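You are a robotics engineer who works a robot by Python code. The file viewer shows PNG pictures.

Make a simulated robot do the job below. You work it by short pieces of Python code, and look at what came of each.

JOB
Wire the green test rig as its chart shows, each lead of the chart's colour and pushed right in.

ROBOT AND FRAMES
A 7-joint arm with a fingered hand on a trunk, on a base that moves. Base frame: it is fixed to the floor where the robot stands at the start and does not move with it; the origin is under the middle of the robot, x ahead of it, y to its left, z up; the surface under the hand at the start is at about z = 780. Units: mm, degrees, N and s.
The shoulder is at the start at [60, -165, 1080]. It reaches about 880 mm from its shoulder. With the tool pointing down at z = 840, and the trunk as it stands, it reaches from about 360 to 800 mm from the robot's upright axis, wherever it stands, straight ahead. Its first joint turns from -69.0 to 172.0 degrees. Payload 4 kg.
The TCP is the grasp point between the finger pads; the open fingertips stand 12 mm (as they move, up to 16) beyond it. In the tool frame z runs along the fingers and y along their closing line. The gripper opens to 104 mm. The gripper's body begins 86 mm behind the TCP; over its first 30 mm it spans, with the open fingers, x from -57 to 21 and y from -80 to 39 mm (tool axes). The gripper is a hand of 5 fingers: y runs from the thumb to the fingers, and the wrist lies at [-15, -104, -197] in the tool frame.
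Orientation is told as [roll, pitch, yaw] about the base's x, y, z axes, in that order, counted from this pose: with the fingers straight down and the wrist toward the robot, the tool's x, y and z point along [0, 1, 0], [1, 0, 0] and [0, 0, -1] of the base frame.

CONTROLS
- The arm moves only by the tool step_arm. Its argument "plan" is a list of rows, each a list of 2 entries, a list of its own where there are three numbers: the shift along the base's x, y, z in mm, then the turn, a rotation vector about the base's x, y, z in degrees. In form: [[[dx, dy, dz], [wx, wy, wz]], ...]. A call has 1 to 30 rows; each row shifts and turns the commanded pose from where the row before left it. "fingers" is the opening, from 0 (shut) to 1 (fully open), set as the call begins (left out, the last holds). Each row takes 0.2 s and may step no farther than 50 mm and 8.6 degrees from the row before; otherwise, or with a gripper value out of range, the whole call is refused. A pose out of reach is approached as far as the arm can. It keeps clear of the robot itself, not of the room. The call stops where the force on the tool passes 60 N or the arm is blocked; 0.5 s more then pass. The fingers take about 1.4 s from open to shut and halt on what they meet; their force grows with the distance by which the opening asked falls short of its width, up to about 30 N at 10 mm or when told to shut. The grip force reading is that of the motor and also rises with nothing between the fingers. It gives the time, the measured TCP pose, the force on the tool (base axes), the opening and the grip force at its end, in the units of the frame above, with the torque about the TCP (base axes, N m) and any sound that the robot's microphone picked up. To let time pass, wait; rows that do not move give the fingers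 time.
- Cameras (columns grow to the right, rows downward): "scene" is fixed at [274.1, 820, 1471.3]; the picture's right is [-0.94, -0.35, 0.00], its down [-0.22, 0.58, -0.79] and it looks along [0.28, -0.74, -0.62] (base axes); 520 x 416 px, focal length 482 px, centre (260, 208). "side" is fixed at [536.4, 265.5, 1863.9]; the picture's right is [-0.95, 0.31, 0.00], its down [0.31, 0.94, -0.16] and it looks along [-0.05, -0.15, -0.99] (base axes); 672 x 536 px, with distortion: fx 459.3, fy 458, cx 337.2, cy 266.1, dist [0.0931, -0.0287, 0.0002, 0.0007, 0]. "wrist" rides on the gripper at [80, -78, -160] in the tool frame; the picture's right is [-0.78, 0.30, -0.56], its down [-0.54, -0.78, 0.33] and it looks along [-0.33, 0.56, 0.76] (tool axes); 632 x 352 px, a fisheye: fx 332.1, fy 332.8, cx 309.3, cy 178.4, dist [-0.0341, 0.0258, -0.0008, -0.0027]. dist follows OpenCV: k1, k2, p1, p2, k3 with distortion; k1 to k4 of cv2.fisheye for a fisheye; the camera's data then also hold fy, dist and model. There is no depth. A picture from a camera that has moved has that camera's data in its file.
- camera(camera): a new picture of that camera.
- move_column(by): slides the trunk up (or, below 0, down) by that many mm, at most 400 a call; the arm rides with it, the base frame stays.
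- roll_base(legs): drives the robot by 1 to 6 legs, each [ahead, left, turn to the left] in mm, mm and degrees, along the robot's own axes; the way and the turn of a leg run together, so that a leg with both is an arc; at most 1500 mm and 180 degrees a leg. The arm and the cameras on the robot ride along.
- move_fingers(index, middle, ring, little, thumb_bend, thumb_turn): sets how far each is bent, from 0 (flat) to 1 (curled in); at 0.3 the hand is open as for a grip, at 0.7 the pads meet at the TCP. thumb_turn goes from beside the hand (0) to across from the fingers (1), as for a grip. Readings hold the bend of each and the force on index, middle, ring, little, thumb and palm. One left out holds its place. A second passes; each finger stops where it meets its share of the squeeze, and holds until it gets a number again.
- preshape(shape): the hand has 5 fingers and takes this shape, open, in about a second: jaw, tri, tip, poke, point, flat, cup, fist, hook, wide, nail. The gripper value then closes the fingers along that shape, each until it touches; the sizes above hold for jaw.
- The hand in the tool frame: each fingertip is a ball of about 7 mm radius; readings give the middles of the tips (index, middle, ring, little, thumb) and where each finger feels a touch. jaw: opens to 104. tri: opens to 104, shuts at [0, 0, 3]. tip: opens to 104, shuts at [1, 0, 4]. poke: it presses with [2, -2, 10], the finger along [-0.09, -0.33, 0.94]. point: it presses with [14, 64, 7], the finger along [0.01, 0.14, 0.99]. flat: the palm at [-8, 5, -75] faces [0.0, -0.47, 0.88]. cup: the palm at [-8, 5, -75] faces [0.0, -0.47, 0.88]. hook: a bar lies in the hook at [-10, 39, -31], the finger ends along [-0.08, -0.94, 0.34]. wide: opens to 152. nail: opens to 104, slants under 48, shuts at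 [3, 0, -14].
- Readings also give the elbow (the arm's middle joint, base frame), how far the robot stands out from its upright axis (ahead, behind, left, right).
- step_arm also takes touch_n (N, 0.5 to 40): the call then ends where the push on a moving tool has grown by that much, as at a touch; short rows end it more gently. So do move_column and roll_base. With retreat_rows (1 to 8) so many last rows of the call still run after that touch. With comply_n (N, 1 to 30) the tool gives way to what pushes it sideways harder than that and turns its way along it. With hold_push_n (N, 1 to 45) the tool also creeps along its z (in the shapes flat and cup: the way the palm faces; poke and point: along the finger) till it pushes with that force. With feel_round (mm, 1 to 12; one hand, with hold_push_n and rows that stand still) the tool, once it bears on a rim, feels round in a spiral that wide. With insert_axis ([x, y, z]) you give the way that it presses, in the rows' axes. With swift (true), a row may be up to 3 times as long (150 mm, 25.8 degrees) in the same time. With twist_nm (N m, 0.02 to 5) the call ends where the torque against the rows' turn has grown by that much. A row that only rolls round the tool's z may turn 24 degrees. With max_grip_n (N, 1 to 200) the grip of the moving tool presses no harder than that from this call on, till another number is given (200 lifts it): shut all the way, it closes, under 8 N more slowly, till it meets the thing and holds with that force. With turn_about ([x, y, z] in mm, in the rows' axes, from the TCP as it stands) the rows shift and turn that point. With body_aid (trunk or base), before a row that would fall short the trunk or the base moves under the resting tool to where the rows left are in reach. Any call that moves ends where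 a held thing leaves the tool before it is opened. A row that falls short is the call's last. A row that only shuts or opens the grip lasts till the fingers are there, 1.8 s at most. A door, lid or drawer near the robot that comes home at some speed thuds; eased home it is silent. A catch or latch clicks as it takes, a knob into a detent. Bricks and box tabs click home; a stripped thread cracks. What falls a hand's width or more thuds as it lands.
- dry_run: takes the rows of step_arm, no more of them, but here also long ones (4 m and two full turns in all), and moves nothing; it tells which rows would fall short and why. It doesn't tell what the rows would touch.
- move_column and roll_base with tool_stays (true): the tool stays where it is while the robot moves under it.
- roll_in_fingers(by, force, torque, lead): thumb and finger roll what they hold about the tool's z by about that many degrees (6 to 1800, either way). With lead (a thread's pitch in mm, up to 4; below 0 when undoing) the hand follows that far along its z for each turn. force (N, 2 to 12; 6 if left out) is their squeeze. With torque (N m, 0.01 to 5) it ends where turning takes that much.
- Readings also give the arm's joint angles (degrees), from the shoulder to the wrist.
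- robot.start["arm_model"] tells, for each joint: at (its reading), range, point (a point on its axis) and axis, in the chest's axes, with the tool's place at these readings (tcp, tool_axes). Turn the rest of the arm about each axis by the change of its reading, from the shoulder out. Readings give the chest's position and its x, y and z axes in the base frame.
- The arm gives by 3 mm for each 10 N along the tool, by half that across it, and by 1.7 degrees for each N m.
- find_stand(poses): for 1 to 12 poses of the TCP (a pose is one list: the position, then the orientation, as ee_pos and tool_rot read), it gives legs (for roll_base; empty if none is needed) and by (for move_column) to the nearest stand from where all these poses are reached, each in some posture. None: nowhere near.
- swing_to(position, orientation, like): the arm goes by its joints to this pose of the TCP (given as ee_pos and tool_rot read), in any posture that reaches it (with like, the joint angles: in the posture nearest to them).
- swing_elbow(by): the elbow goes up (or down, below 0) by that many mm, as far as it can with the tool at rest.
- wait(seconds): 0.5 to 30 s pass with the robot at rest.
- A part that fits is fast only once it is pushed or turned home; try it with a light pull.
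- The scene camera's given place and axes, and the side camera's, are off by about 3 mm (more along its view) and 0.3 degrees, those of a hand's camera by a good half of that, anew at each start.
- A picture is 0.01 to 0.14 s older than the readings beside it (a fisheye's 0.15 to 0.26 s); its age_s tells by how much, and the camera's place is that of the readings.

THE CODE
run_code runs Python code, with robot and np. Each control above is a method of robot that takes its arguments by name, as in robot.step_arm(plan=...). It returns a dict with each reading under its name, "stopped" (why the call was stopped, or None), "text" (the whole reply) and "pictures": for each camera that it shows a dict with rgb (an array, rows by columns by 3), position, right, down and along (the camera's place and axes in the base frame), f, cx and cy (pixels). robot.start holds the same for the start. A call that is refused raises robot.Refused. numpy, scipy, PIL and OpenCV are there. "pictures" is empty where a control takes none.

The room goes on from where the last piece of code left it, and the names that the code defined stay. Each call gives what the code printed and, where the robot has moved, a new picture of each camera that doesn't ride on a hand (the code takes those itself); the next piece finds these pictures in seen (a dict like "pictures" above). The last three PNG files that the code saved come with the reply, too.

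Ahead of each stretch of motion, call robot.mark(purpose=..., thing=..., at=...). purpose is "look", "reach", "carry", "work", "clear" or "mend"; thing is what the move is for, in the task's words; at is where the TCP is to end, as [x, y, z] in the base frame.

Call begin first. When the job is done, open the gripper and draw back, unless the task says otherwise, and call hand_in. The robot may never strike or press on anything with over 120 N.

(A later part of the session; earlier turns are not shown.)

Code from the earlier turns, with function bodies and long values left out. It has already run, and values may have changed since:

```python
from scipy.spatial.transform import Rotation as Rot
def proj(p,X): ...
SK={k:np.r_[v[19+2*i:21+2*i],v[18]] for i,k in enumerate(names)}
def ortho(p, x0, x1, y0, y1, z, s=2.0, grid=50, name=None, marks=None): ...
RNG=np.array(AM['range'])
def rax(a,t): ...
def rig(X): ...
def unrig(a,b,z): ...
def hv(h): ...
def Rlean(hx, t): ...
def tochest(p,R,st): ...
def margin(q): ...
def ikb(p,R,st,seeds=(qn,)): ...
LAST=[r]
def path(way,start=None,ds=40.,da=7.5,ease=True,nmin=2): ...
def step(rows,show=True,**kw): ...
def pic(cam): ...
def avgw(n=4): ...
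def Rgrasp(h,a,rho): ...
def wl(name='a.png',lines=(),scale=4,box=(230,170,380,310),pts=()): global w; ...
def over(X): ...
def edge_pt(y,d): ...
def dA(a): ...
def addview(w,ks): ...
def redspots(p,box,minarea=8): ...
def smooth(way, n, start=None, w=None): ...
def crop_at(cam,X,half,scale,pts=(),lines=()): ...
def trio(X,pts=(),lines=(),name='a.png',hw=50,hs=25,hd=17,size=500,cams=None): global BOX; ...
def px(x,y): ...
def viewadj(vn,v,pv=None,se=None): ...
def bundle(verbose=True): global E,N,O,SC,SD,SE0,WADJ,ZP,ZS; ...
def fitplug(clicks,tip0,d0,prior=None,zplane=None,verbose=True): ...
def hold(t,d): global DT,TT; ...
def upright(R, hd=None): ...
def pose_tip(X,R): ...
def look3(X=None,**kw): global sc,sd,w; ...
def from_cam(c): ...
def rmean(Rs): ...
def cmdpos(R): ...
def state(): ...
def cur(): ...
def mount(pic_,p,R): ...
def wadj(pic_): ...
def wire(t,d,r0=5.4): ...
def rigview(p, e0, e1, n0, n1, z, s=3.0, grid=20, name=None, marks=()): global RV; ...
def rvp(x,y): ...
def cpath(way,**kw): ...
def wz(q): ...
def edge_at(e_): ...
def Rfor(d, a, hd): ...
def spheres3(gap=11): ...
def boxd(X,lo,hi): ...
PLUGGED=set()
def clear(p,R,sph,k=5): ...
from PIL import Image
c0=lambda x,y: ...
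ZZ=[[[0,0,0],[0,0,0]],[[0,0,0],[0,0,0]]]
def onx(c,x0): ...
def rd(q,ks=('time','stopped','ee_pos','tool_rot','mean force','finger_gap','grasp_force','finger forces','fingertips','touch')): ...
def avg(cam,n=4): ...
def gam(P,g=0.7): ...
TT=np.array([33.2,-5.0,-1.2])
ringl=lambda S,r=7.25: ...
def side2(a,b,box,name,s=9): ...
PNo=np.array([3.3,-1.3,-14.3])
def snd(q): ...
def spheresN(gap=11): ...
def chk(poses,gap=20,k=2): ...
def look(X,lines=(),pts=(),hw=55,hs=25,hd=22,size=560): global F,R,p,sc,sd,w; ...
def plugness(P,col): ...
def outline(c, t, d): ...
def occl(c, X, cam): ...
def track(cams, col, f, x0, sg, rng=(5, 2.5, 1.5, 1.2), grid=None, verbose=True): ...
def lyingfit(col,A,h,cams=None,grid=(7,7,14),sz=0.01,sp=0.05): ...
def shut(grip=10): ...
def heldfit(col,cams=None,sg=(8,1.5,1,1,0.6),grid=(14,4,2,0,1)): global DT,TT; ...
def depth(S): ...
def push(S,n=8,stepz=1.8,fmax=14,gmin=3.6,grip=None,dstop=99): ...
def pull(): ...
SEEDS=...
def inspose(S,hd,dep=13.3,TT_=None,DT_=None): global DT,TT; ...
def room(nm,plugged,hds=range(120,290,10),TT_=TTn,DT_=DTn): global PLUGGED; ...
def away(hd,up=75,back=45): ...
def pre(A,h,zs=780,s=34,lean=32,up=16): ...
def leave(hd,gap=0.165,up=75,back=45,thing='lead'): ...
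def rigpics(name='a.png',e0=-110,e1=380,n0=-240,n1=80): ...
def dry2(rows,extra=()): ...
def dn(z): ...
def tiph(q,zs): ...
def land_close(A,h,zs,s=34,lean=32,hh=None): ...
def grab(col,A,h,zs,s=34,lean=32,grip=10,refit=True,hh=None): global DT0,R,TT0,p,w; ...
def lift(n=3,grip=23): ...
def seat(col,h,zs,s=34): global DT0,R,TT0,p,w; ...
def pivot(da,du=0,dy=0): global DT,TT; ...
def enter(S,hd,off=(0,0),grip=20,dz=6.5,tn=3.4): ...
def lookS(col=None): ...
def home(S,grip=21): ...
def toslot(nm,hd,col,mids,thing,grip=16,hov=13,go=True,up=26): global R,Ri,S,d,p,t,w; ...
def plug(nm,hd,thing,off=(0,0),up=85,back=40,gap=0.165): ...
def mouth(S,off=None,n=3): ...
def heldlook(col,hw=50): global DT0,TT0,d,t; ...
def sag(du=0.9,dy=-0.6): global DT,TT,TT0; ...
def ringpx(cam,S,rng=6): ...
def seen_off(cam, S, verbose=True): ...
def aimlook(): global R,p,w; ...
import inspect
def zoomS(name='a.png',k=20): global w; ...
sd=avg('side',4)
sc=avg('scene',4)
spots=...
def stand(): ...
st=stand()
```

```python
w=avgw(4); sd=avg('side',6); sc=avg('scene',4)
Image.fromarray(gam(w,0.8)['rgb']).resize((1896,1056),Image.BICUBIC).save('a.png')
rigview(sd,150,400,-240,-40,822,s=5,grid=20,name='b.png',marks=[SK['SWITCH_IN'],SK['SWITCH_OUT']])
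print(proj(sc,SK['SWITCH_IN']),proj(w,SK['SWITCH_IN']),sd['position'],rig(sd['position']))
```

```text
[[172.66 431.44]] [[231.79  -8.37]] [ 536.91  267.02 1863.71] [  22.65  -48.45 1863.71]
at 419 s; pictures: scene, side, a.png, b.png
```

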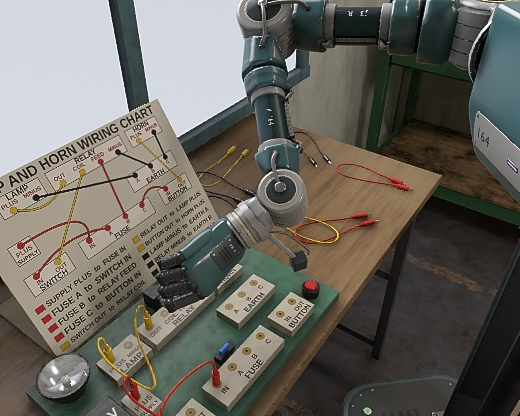

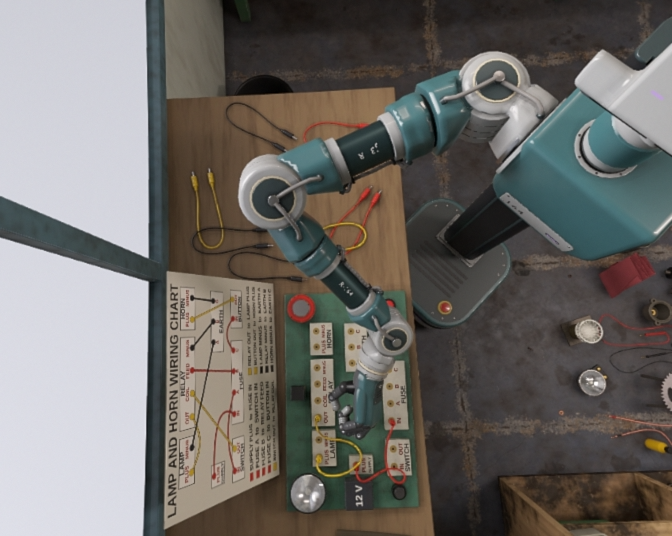

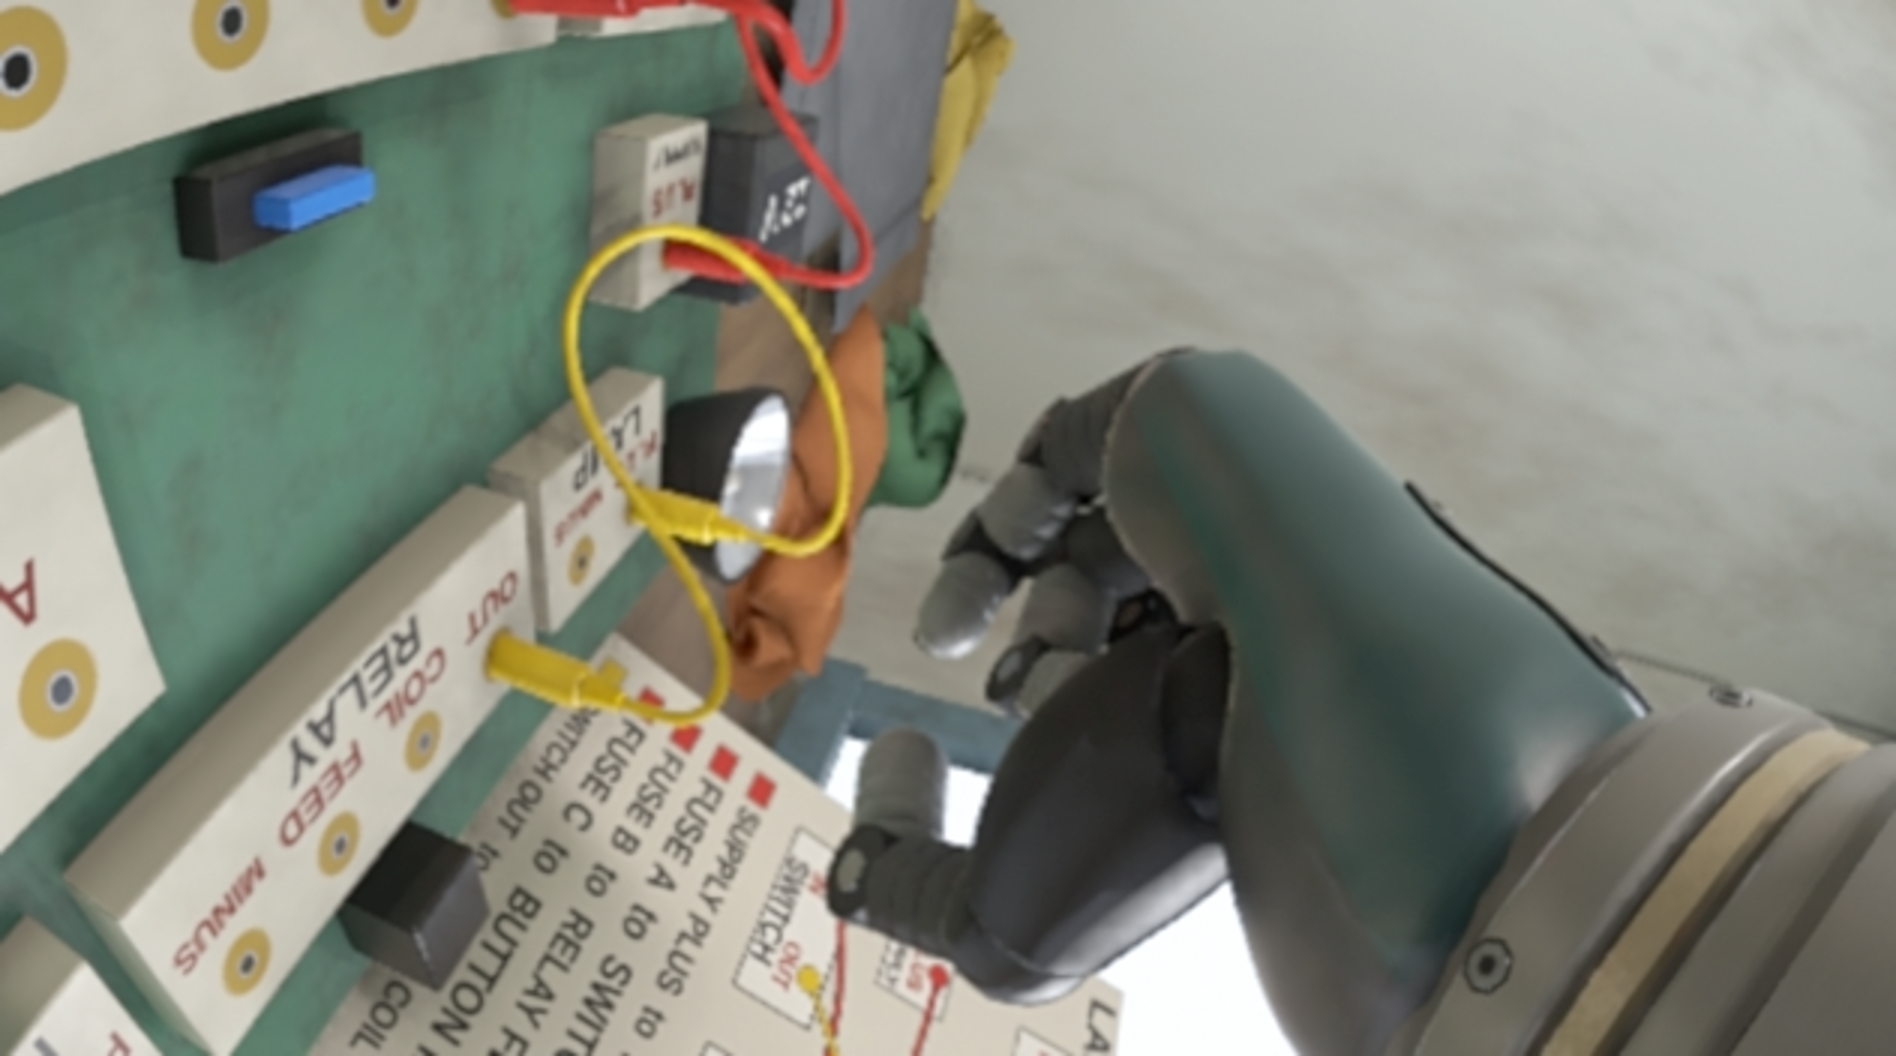

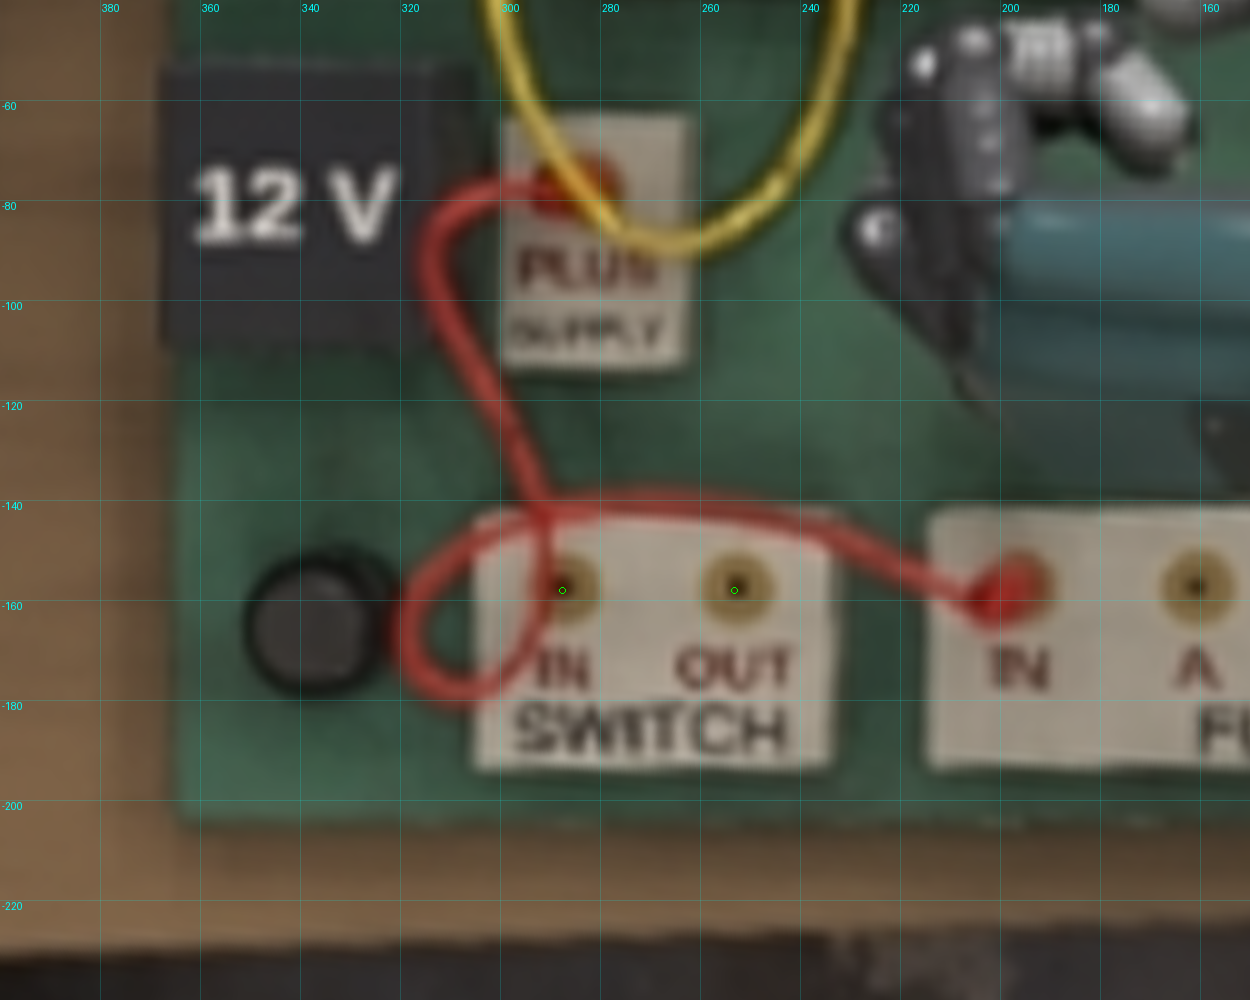

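```python
A,h=lyingfit('R',np.array([341,-62,785.9]),212,cams=[sd],grid=(5,5,10)); print(A,h)
A2,h2=lyingfit('R',np.array([323,-45,785.9]),222,cams=[sd],grid=(5,5,10)); print(A2,h2)
def reachpre(A,h,zs,mids,thing,s=34,up=18,gap=0.17,go=True,hh=None,lean=32,ds=42):
    G=A-s*hv(h); Rg=Rlean(h if hh is None else hh,lean); pg=np.r_[G[:2],zs+8.5+up]-Rg@PNo
    way=mids+[(pg+[0,0,45],Rg),(pg,Rg)]; rows,poses=path(way,ds=ds,da=7.6); chk(poses[1:],18); print(len(rows),'rows')
    if not dry2(rows,dn(up)) or not go: return False
    robot.mark(purpose='reach',thing=thing,at=(pg-[0,0,up]).tolist())
    q=step(rows+ZZ,fingers=gap,show=False); rd(q,('time','stopped','ee_pos','tool_rot','mean force','finger_gap','joint angles')); return True
p,R=cur(); print(p)
mid=[(np.array([500,200,965.]),Rlean(198,-25))]
reachpre(A,h,780,mid,'red lead',go=False)
```

```text
edges [32] rms 0.55 x [2.03 0.03 1.99 0.   0.  ] sd [0.82 0.49 2.16 0.01 0.05]
[339.77 -63.84 785.9 ] 213.99178590474224
edges [32] rms 0.63 x [ 2.01 -1.51  0.89  0.    0.  ] sd [0.83 0.51 2.19 0.01 0.05]
[322.8  -47.77 785.9 ] 222.88845340927213
[590.8  404.94 926.42]
least clearance [((18.7, 'itip', 'table'), 15), ((34.9, 'itip', 'table'), 14), ((66.8, 'itip', 'table'), 13)]
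16 rows
at 419 s; pictures: scene, side
```

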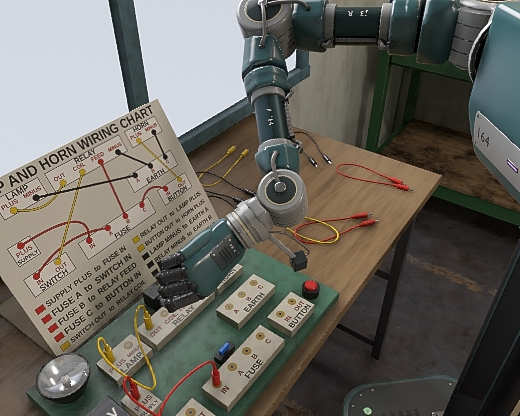

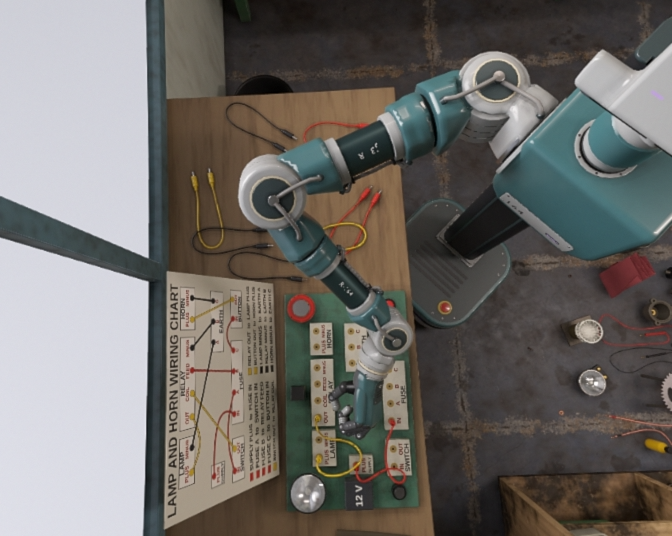

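```python
A,h=np.array([283,-204,785.9]),160
mid=[(np.array([480,140,965.]),Rlean(180,-22))]
if reachpre(A,h,780,mid,'red lead, first plug',up=22):
    w=avgw(3); A,h=lyingfit('R',A,h,cams=[w],grid=(6,5,12)); print(A,h)
    look(A-25*hv(h),lines=wire(A,hv(h),6),hw=70,hs=25,hd=30,size=620)
```

```text
least clearance [((22.7, 'itip', 'table'), 20), ((37.9, 'itip', 'table'), 19), ((68.3, 'itip', 'table'), 18)]
21 rows
DRY would fall short: row 7, 8, 9, 10, 11, 12, 13, 14, 15, 16 (row 7: joint 4 at its end (1 is at the shoulder); short by 32.0 mm and 4.0 degrees; another posture of the arm reaches the last pose; with body_aid the robot looks for a place from which the rows are in reach)
fingertips at the last pose, as now bent (base frame): [[320.0, -200.0, 788.0], [339.0, -228.0, 810.0], [355.0, -237.0, 809.0], [36
at 419 s; pictures: scene, side
```

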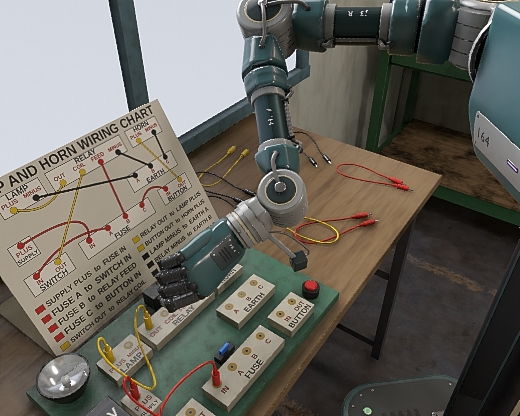

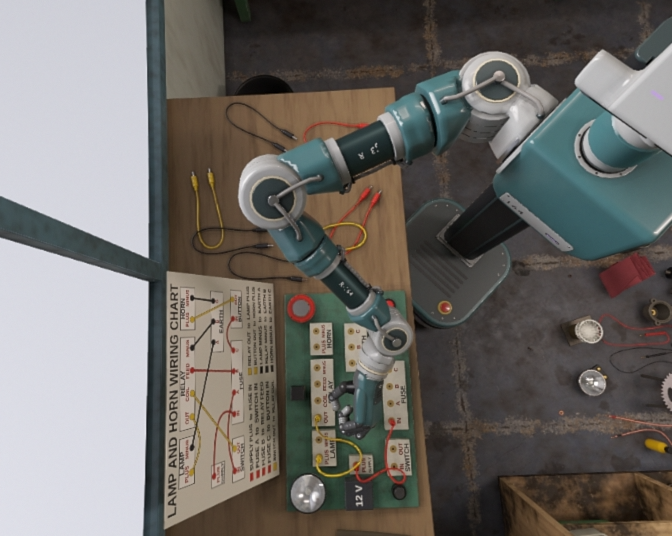

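```python
import io, contextlib
def quiet(f,*a,**k):
    with contextlib.redirect_stdout(io.StringIO()): return f(*a,**k)
A,h=np.array([283,-204,785.9]),160
good=None
for P_,R_ in [([510,140,915.],Rlean(185,-5)),([530,120,915.],Rlean(180,0)),([550,100,900.],Rlean(185,5)),([560,100,900.],Rlean(195,10))]:
    mid=[(np.array([560,300,935.]),Rlean(190,-35)),(np.array(P_),R_)]
    G=A-34*hv(h); Rg=Rlean(h,32); pg=np.r_[G[:2],780+8.5+22]-Rg@PNo
    rows,poses=path(mid+[(pg+[0,0,45],Rg),(pg,Rg)],ds=42,da=7.6)
    ok=quiet(dry2,rows,dn(22)); print(P_,ok)
    if ok: good=mid; break
if good and reachpre(A,h,780,good,'red lead, first plug',up=22):
    w=avgw(3); A,h=lyingfit('R',A,h,cams=[w],grid=(6,5,12)); print(A,h)
    look(A-25*hv(h),lines=wire(A,hv(h),6),hw=70,hs=25,hd=30,size=620)
```

```text
[510, 140, 915.0] True
least clearance [((22.7, 'itip', 'table'), 21), ((37.8, 'itip', 'table'), 20), ((67.4, 'itip', 'table'), 19)]
22 rows
time 424.4; stopped None; ee_pos [313.7, -215.7, 796.2]; tool_rot [31.8, -0.2, 69.8]; mean force [0.12, 0.01, 0.08]; finger_gap 17.2; joint angles [95.7, 130.8, -139.8, 96.6, 127.4, -69.7, -86.7]
edges [21] rms 0.70 x [-0.9   1.47 -3.37  0.   -0.  ] sd [0.13 0.1  0.48 0.01 0.05]
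[ 284.94 -201.45  785.9 ] 156.62554676565858
at 424 s; pictures: scene, side, a.png
```

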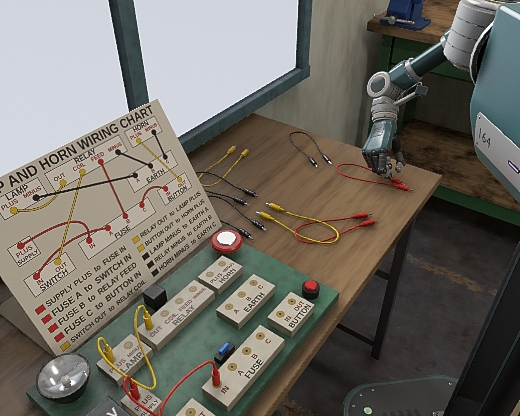

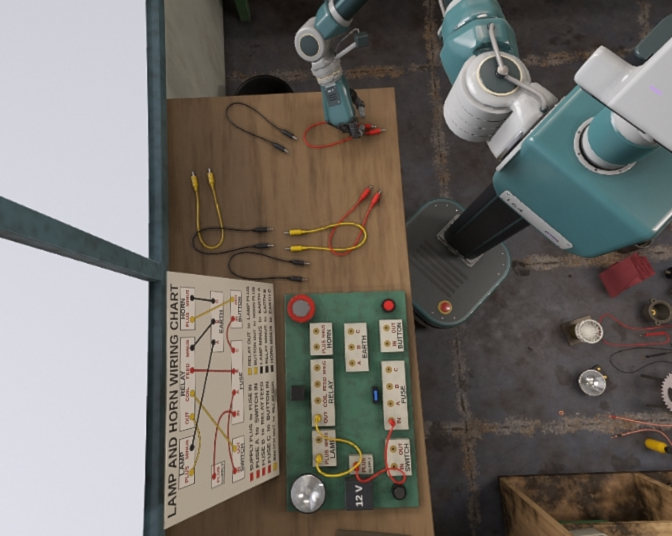

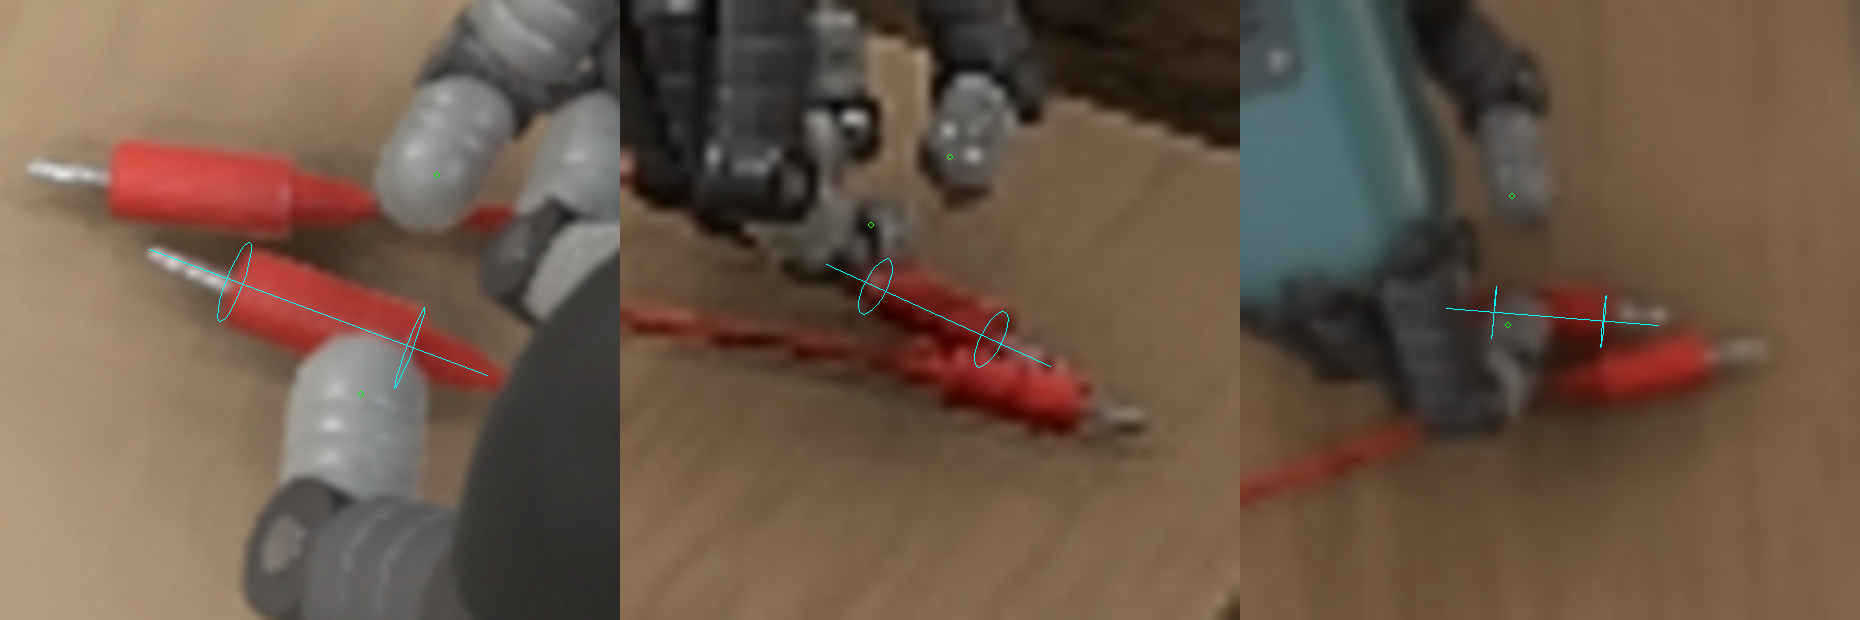

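```python
A2,h2=lyingfit('R',np.array([265,-187,785.9]),174,cams=[w],grid=(5,5,10)); print(A2,h2)
G=A-34*hv(h)
for L in (13.5,27.5):
    X=G+L*hv(h-90); print(L,'along nb %.1f, side %.1f'%((A2-X)@hv(h2),(X-A2)@hv(h2-90)))
robot.mark(purpose='reach',thing='red lead, first plug',at=(np.r_[G[:2],788.5]-Rlean(h,32)@PNo).tolist())
q=land_close(A+1.5*hv(h+90),h,780)
if max(q['finger forces'][1:4])<0.8 and np.mean(tiph(q,780))<11.2:
    q=shut(10); A,h=seat('R',h,780)
else: look(A-22*hv(h),lines=wire(A,hv(h)))
```

```text
edges [31] rms 0.58 x [-1.16 -1.58 -1.25 -0.   -0.  ] sd [0.12 0.08 0.38 0.01 0.05]
[ 266.06 -188.11  785.9 ] 172.75255084104646
13.5 along nb 56.8, side -7.3
27.5 along nb 60.7, side 6.1
landed True tip heights [9.1, 9.0] [0.6, -0.4, 1.4] [0.0, 0.1, 0.0, 0.0, 0.1, 0.0] None
ee_pos [309.6, -210.5, 774.2]; mean force [0.6, -0.01, 3.51]; finger_gap 6.0; grasp_force 9.5; finger forces [9.4, 0.1, 0.1, 0.0, 9.3, 0.1]; fingertips [[5.4, 8.9, -12.8], [-8.5, -1.2, -58.8], [-25.0, -4.3, -64.8], [-36.7, -6.3, -69.6], [3.8, -11.8, -15.3]]; touch [[4.8, 4.9, -10.1], None, None, None, [4.0, -7.0, -10.2]]
edges [17] rms 0.70 x [ 0.2  -0.7   5.79 -0.04  0.08] sd [0.16 0.17 0.51 0.3  0.7 ]
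TT [30.86 -5.5   5.9 ] DT [ 0.84 -0.1   0.53] s 34.2
at 429 s; pictures: scene, side, a.png
```

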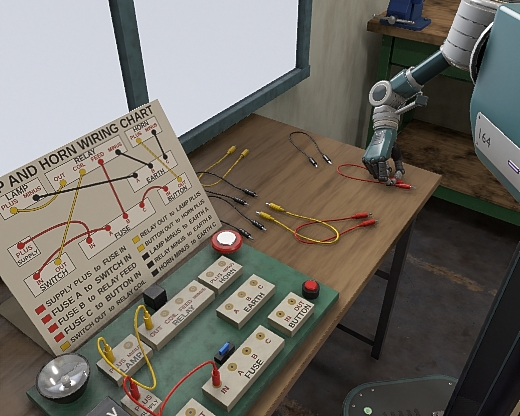

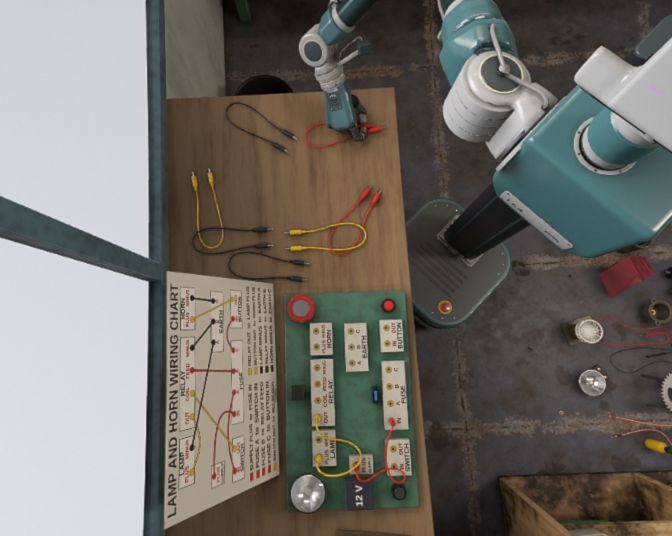

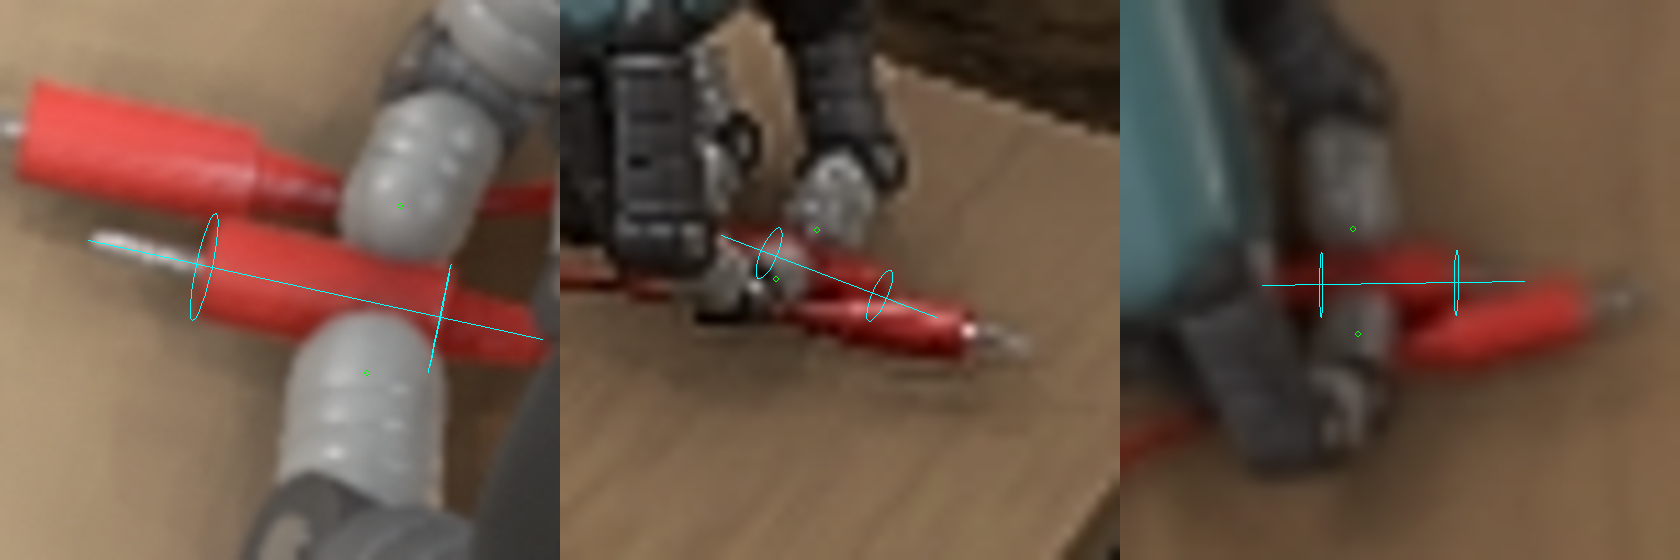

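```python
def Rroll(h,th,lean=32): return rax(hv(h),-np.radians(th))@Rlean(h,lean)
print(Rroll(160,70)@[-15,-104,-197])
p,R=cur(); hp=157
Lt=unrig(8,-100,0); hh_=175
Pend=np.r_[(Lt+50*hv(hh_))[:2],1188]
for hm in (165,150,175,140):
    way=[(p+[0,0,28],R),(np.array([350,-205,900.]),Rroll(hp,15)),(np.array([410,-190,1060.]),Rroll(hp,50)),(np.array([470,-110,1170.]),Rroll(hm,68)),(np.array([490,100,1190.]),Rroll(hh_,68)),(Pend,Rroll(hh_,68))]
    rows,poses=path(way,start=(p+[0,0,3],R),ds=30,da=7); rows=[[[0,0,3],[0,0,0]]]+rows
    print(hm,len(rows),dry2(rows))
    chk(poses[2:],7)
```

```text
[  46.75 -213.98  -43.31]
DRY would fall short: row 23, 24, 25, 26, 27, 28, 29, 30 (row 23: joint 1, 3 at its end (1 is at the shoulder); short by 23.0 mm and 1.0 degrees; another posture of the arm reaches the last pose; with body_aid the robot looks for a place from which the rows are in reach)
fingertips at the last pose, as now bent (base frame): [[434.0, 262.0, 1201.0], [466.0, 225.0, 1203.0], [484.0, 227.0, 1200.0], [497
165 30 False
least clearance [((39.9, 'ttip', 'table'), 0), ((67.5, 'ttip', 'table'), 1), ((94.2, 'tIP', 'table'), 2)]
DRY would fall short: row 23, 24, 25, 26, 27, 28, 29, 30 (row 23: joint 3, 5 at its end (1 is at the shoulder); short by 17.0 mm and 2.0 degrees; another posture of the arm reaches the last pose; with body_aid the robot looks for a place from which the rows are in reach)
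fingertips at the last pose, as now bent (base frame): [[434.0, 262.0, 1201.0], [466.0, 226.0, 1203.0], [484.0, 227.0, 1200.0], [497
150 30 False
least clearance [((39.9, 'ttip', 'table'), 0), ((67.5, 'ttip', 'table'), 1), ((94.2, 'tIP', 'table'), 2)]
DRY would fall short: row 23, 24, 25, 26, 27, 28, 29, 30 (row 23: joint 1, 3 at its end (1 is at the shoulder); short by 30.0 mm and 0.0 degrees; another posture of the arm reaches the last pose; with body_aid the robot looks for a place from which the rows are in reach)
fingertips at the last pose, as now bent (base frame): [[434.0, 262.0, 1201.0], [466.0, 226.0, 1203.0], [484.0, 227.0, 1200.0], [497
175 30 False
least clearance [((39.9, 'ttip', 'table'), 0), ((67.5, 'ttip', 'table'), 1), ((94.2, 'tIP', 'table'), 2)]
DRY would fall short: row 23, 24, 25, 26, 27, 28, 29, 30 (row 23: joint 3, 5 at its end (1 is at the shoulder); short by 14.0 mm and 2.0 degrees; another posture of the arm reaches the last pose; with body_aid the robot looks for a place from which the rows are in reach)
fingertips at the last pose, as now bent (base frame): [[434.0, 262.0, 1201.0], [466.0, 226.0, 1203.0], [484.0, 227.0, 1200.0], [497
140 30 False
least clearance [((39.9, 'ttip', 'table'), 0), ((67.5, 'ttip', 'table'), 1), ((94.2, 'tIP', 'table'), 2)]
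at 429 s; pictures: scene, side
```

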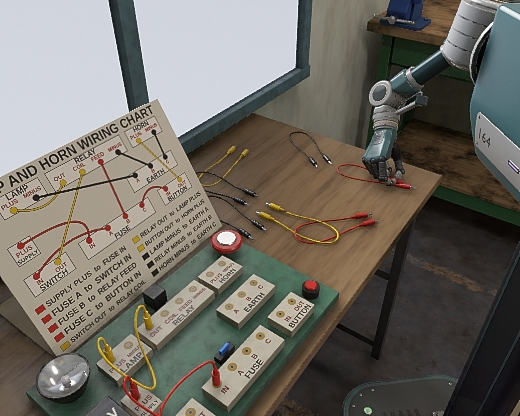

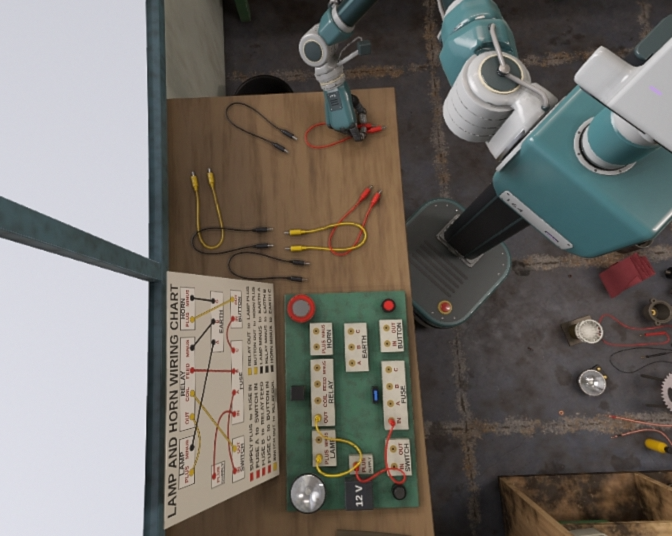

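```python
print(LAST[0]['elbow'],LAST[0]['joint angles'],LAST[0]['chest position'])
def dryw(way,start=None,extra=(),ds=45,da=12):
    p0,R0=start if start is not None else cur()
    P=[np.array(p0,float)]+[np.array(x[0],float) for x in way]; Rs=[R0]+[x[1] for x in way]
    rows=path(way,start=(p0,R0),ds=30,da=7,ease=False)[0]
    k=int(np.ceil(len(rows)/(30-len(extra)))); out=[]
    for i in range(0,len(rows),k):
        r_=Rot.identity()
        for x in rows[i:i+k]: r_=Rot.from_rotvec(np.radians(x[1]))*r_
        out.append([np.sum([x[0] for x in rows[i:i+k]],0).tolist(),np.degrees(r_.as_rotvec()).tolist()])
    d=robot.dry_run(plan=out+list(extra)); return 'every row' in d['text'],d,len(out)
ph,Ri=inspose(SK['FUSE_A'],202,-13)
for th in (68,45,0):
  for hh_ in (175,195,215):
    Pend=np.r_[(Lt+50*hv(hh_))[:2],1188]
    way=[(p+[0,0,28],R),(np.array([370,-205,900.]),Rroll(hp,th*0.2)),(np.array([460,-180,1060.]),Rroll((hp+hh_)/2,th*0.7)),(np.array([540,-90,1170.]),Rroll(hh_,th)),(np.array([550,110,1190.]),Rroll(hh_,th)),(Pend,Rroll(hh_,th))]
    ok,d,n=dryw(way); ok2,d2,n2=dryw(way+[(unrig(110,-50,1050),Rlean(205,-25)),(ph+[0,0,40],Ri),(ph,Ri)])
    print(th,hh_,ok,ok2,n,'' if ok else d['text'][:170],'' if ok2 or not ok else d2['text'][:170])
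print(d['text'])
```

```text
[157.7, -332.0, 1172.9] [99.2, 131.2, -144.4, 94.3, 127.6, -67.4, -86.7] [88.9, 114.2, 1221.2]
68 175 False False 30 would fall short: row 17, 20, 21, 22, 23, 24, 25, 27 (row 17: joint 1, 5 at its end (1 is at the shoulder); short by 11.0 mm and 1.0 degrees; another posture of the arm r 
68 195 False False 30 would fall short: row 12, 13, 14, 15, 16, 22, 23, 24, 25, 27 (row 12: joint 5, 6 at its end (1 is at the shoulder); short by 19.0 mm and 3.0 degrees; another posture of t 
68 215 False False 29 would fall short: row 11, 12, 13, 14, 15, 16, 23, 24, 25 (row 11: joint 5, 6 at its end (1 is at the shoulder); short by 19.0 mm and 5.0 degrees; another posture of the a 
45 175 False False 30 would fall short: row 22, 23, 24, 25, 29 (row 22: joint 3, 5 at its end (1 is at the shoulder); short by 32.0 mm and 0.0 degrees; another posture of the arm reaches the l 
45 195 False False 30 would fall short: row 15, 16, 20, 21, 22, 23, 24, 25 (row 15: joint 5, 6 at its end (1 is at the shoulder); short by 33.0 mm and 5.0 degrees; another posture of the arm r 
45 215 False False 29 would fall short: row 13, 14, 15, 16, 23, 24, 25 (row 13: joint 5, 6 at its end (1 is at the shoulder); short by 34.0 mm and 6.0 degrees; another posture of the arm reach 
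0 175 True True 30  
0 195 True False 30  would fall short: row 21, 22, 23, 24 (row 21: joint 1, 2 at its end (1 is at the shoulder); short by 19.0 mm and 3.0 degrees; another posture of the arm reaches the last 
0 215 True False 29  would fall short: row 21, 22, 23 (row 21: joint 1, 2 at its end (1 is at the shoulder); short by 51.0 mm and 8.0 degrees; another posture of the arm reaches the last pose
every row is in reach
fingertips at the last pose, as now bent (base frame): [[438.0, 248.0, 1202.0], [473.0, 259.0, 1234.0], [489.0, 267.0, 1230.0], [501.0, 273.0, 1228.0], [452.0, 232.0, 1202.0]]
at 429 s; pictures: scene, side
```

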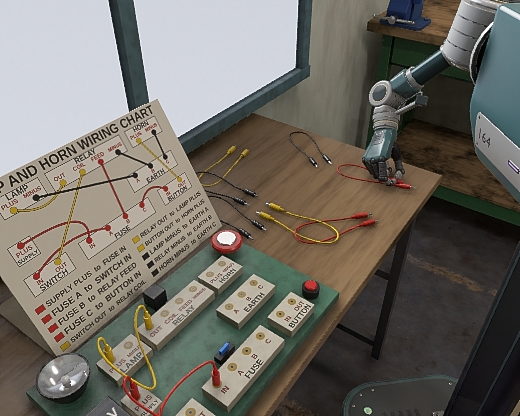

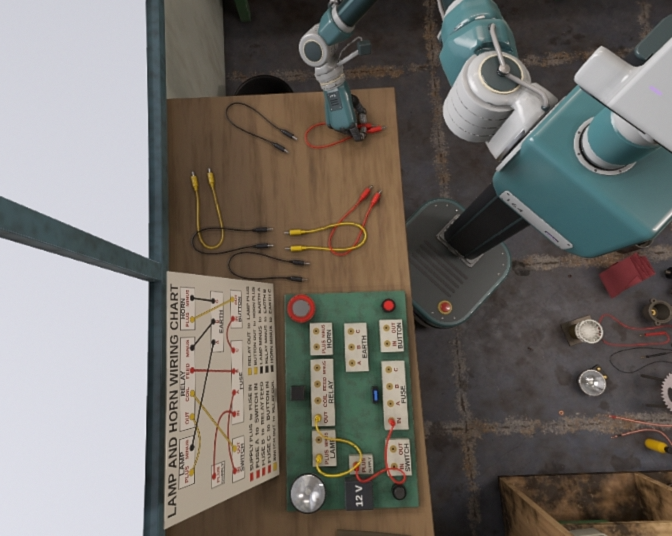

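```python
for th,hs in ((-65,(150,175,195,215)),(-45,(175,195,215)),(65,(110,130))):
  for hh_ in hs:
    Pend=np.r_[(Lt+50*hv(hh_))[:2],1188]
    way=[(p+[0,0,28],R),(np.array([370,-205,900.]),Rroll(hp,th*0.2)),(np.array([450,-180,1060.]),Rroll((hp+hh_)/2,th*0.7)),(np.array([520,-90,1170.]),Rroll(hh_,th)),(np.array([530,110,1190.]),Rroll(hh_,th)),(Pend,Rroll(hh_,th))]
    ok,d,n=dryw(way); ok2,d2,n2=dryw(way+[(unrig(110,-50,1050),Rlean(195,-15)),(ph+[0,0,40],Ri),(ph,Ri)])
    print(th,hh_,ok,ok2,n,'' if ok else d['text'][:170],'' if ok2 or not ok else d2['text'][:170])
```

```text
-65 150 False False 30 would fall short: row 29, 30 (row 29: joint 1, 2 at its end (1 is at the shoulder); short by 9.0 mm and 0.0 degrees; another posture of the arm reaches the last pose; wit 
-65 175 False False 30 would fall short: row 27, 28, 29, 30 (row 27: joint 1, 2, 6 at its end (1 is at the shoulder); short by 7.0 mm and 0.0 degrees; another posture of the arm reaches the las 
-65 195 False False 29 would fall short: row 25, 26, 27, 28, 29 (row 25: joint 2, 6 at its end (1 is at the shoulder); short by 13.0 mm and 0.0 degrees; another posture of the arm reaches the l 
-65 215 False False 29 would fall short: row 25, 26, 27, 28, 29 (row 25: joint 2, 6 at its end (1 is at the shoulder); short by 18.0 mm and 0.0 degrees; another posture of the arm reaches the l 
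-45 175 False False 30 would fall short: row 30 (row 30: joint 1, 2 at its end (1 is at the shoulder); short by 7.0 mm and 0.0 degrees; another posture of the arm reaches the last pose; with bo 
-45 195 False False 29 would fall short: row 28, 29 (row 28: joint 1, 2 at its end (1 is at the shoulder); short by 8.0 mm and 0.0 degrees; another posture of the arm reaches the last pose; wit 
-45 215 False False 28 would fall short: row 27, 28 (row 27: joint 1, 2 at its end (1 is at the shoulder); short by 28.0 mm and 0.0 degrees; another posture of the arm reaches the last pose; wi 
65 110 False False 30 would fall short: row 12, 13, 14, 15, 16, 18, 25, 26, 27, 28, 29, 30 (row 12: joint 2, 5 at its end (1 is at the shoulder); short by 17.0 mm and 3.0 degrees; the last pos 
65 130 False False 30 would fall short: row 26, 27, 28, 29, 30 (row 26: joint 3, 4 at its end (1 is at the shoulder); short by 29.0 mm and 0.0 degrees; the last pose is in reach with the trunk
at 429 s; pictures: scene, side
```

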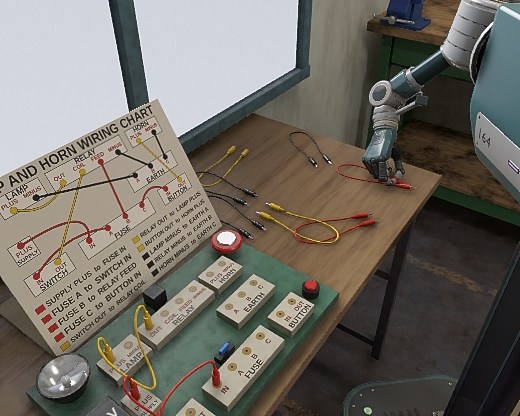

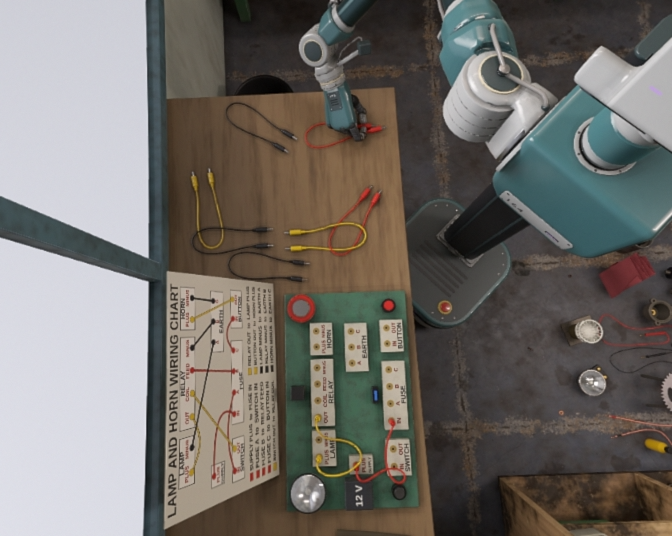

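```python
hh_=175; Pend=np.r_[(Lt+50*hv(hh_))[:2],1188]
way=[(p+[0,0,28],R),(np.array([370,-205,900.]),Rroll(hp,0)),(np.array([460,-180,1060.]),Rroll((hp+hh_)/2,0)),(np.array([540,-90,1170.]),Rroll(hh_,0)),(np.array([550,110,1190.]),Rroll(hh_,0)),(Pend,Rroll(hh_,0))]
r0=[[[0,0,z],[0,0,0]] for z in (4,9,15)]
rows=smooth(way[1:],27,start=(p+[0,0,28],R),w=0.8); print(len(rows),[round(float(np.linalg.norm(r[0]))) for r in rows])
if dry2(r0+rows):
    robot.mark(purpose='carry',thing='red lead',at=Pend.tolist())
    q=step(r0,show=False); print(q['finger_gap'],q['grasp_force'],q['finger forces'])
    q=step(rows+ZZ,max_grip_n=23 if q['grasp_force']<7 else 12,show=False); rd(q,('time','stopped','ee_pos','mean force','finger_gap','grasp_force','finger forces','joint angles'))
    heldlook('R'); sc=pic('scene'); sd=pic('side')
```

```text
35 [5, 6, 7, 9, 11, 14, 17, 20, 24, 27, 31, 35, 37, 39, 40, 49, 49, 40, 36, 43, 45, 43, 37, 30, 28, 27, 25, 22, 19, 16, 13, 10, 8, 7, 6]
5.0 4.6 [4.2, 0.1, 0.0, 0.0, 4.2, 0.0]
time 438.9; stopped None; ee_pos [431.9, 271.5, 1188.6]; mean force [-0.15, -0.09, 0.04]; finger_gap 3.7; grasp_force 10.1; finger forces [9.9, 0.0, 0.0, 0.1, 9.8, 0.0]; joint angles [91.1, 55.6, -67.1, 117.5, 123.5, -68.5, 18.2]
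at 441 s; pictures: scene, side, a.png
```

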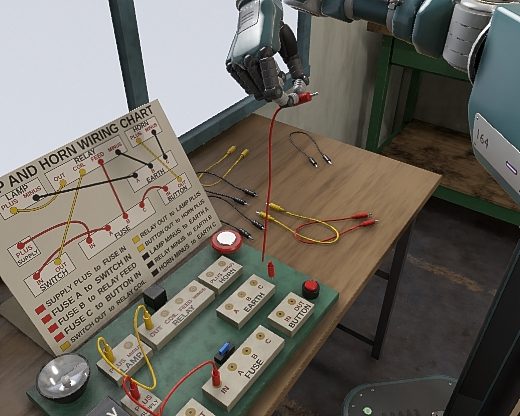

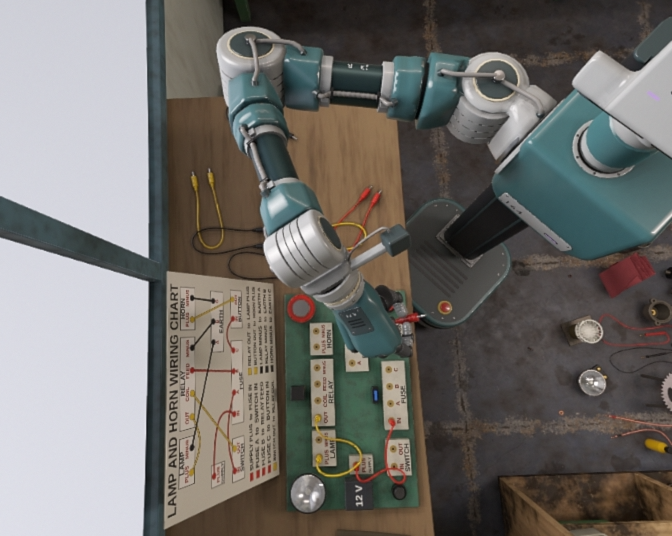

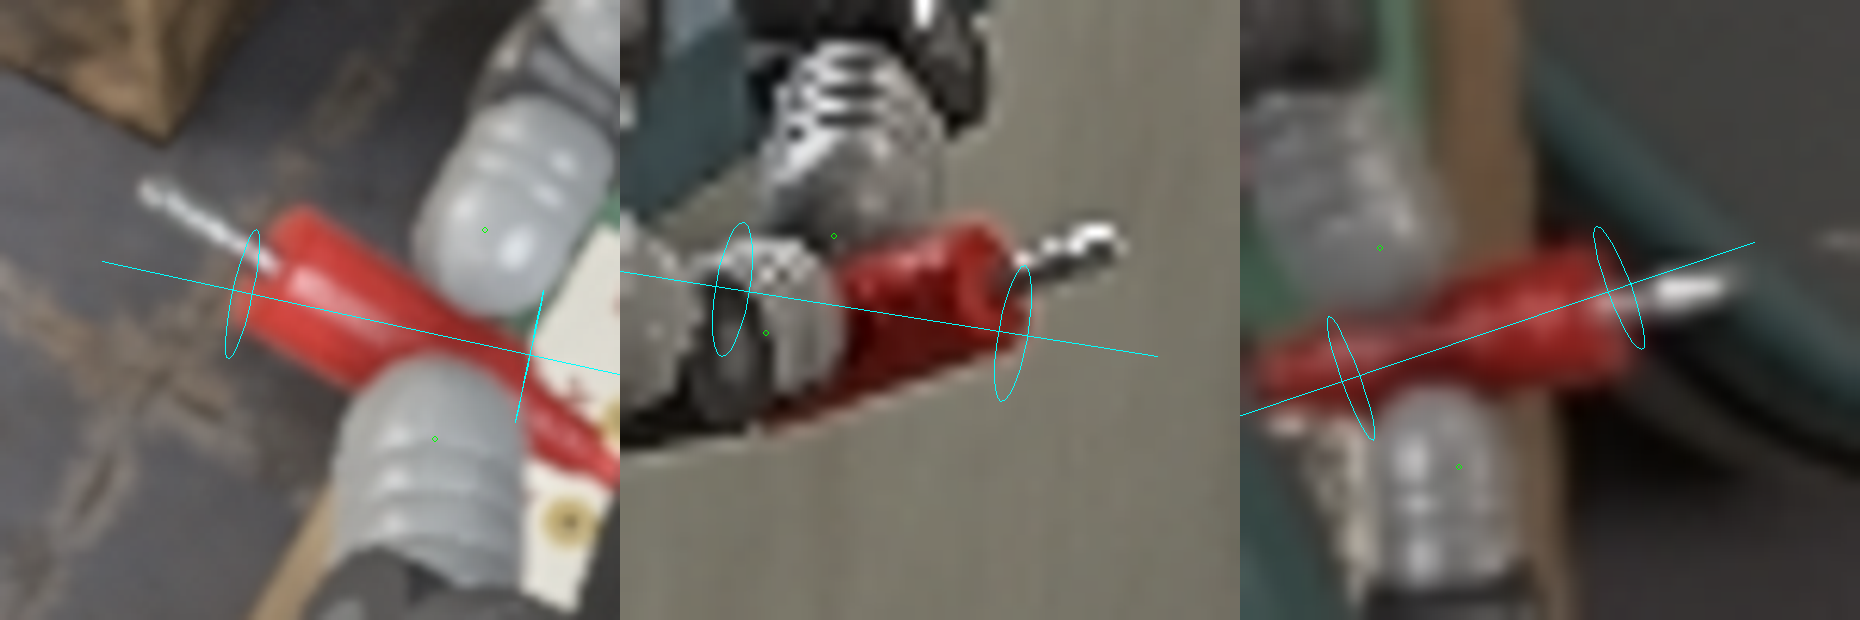

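```python
w=avgw(3); sc=avg('scene',2); sd=avg('side',2)
t,d=heldfit('R',cams=[w,sc,sd],sg=(25,4,1.5,1.5,0.8),grid=(36,6,2,0,1))
I=Image.new('RGB',(1264+700,704)); I.paste(Image.fromarray(gam(w,0.8)['rgb']).resize((1264,704),Image.BICUBIC),(0,0))
I.paste(Image.fromarray(sc['rgb']).crop((200,220,340,360)).resize((700,700),Image.LANCZOS),(1264,0)); I.save('a.png')
for lean in (-58,-66,-74,-82):
    out=[]
    for hd in (170,180,190,200,210):
        Rr=Rlean(hd,lean); pp=SK['FUSE_A']-[0,0,3]-Rr@TT; c=clear(pp,Rr,spheresN(7),1)[0]; out.append((hd,)+c)
    print(lean,out)
```

```text
edges [15, 5, 11] rms 0.72 x [-28.1    3.36   0.08   3.33  -0.93] sd [2.88 1.41 0.23 0.67 0.3 ]
held: TT [34.36 -4.03 -7.02] a 4.0 b -1.6
-58 [(170, -4.0, 'iDIP', 'FUSE_IN'), (180, -5.1, 'iDIP', 'FUSE_IN'), (190, -2.8, 'iDIP', 'FUSE_IN'), (200, 1.3, 'iDIP', 'FUSE_IN'), (210, 6.0, 'iDIP', 'FUSE_IN')]
-66 [(170, -4.4, 'iDIP', 'FUSE_IN'), (180, -2.4, 'iDIP', 'FUSE_IN'), (190, 1.4, 'iDIP', 'FUSE_IN'), (200, 5.9, 'iDIP', 'FUSE_IN'), (210, 3.4, 'cam', 'BUTTON')]
-74 [(170, -2.5, 'iDIP', 'FUSE_IN'), (180, 1.3, 'iDIP', 'FUSE_IN'), (190, 5.8, 'iDIP', 'FUSE_IN'), (200, 10.5, 'iDIP', 'FUSE_IN'), (210, -10.3, 'cam', 'board')]
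-82 [(170, 0.8, 'iDIP', 'FUSE_IN'), (180, 5.4, 'iDIP', 'FUSE_IN'), (190, 10.3, 'iDIP', 'FUSE_IN'), (200, -4.7, 'cam', 'table'), (210, -17.0, 'cam', 'board')]
at 444 s; pictures: a.png
```

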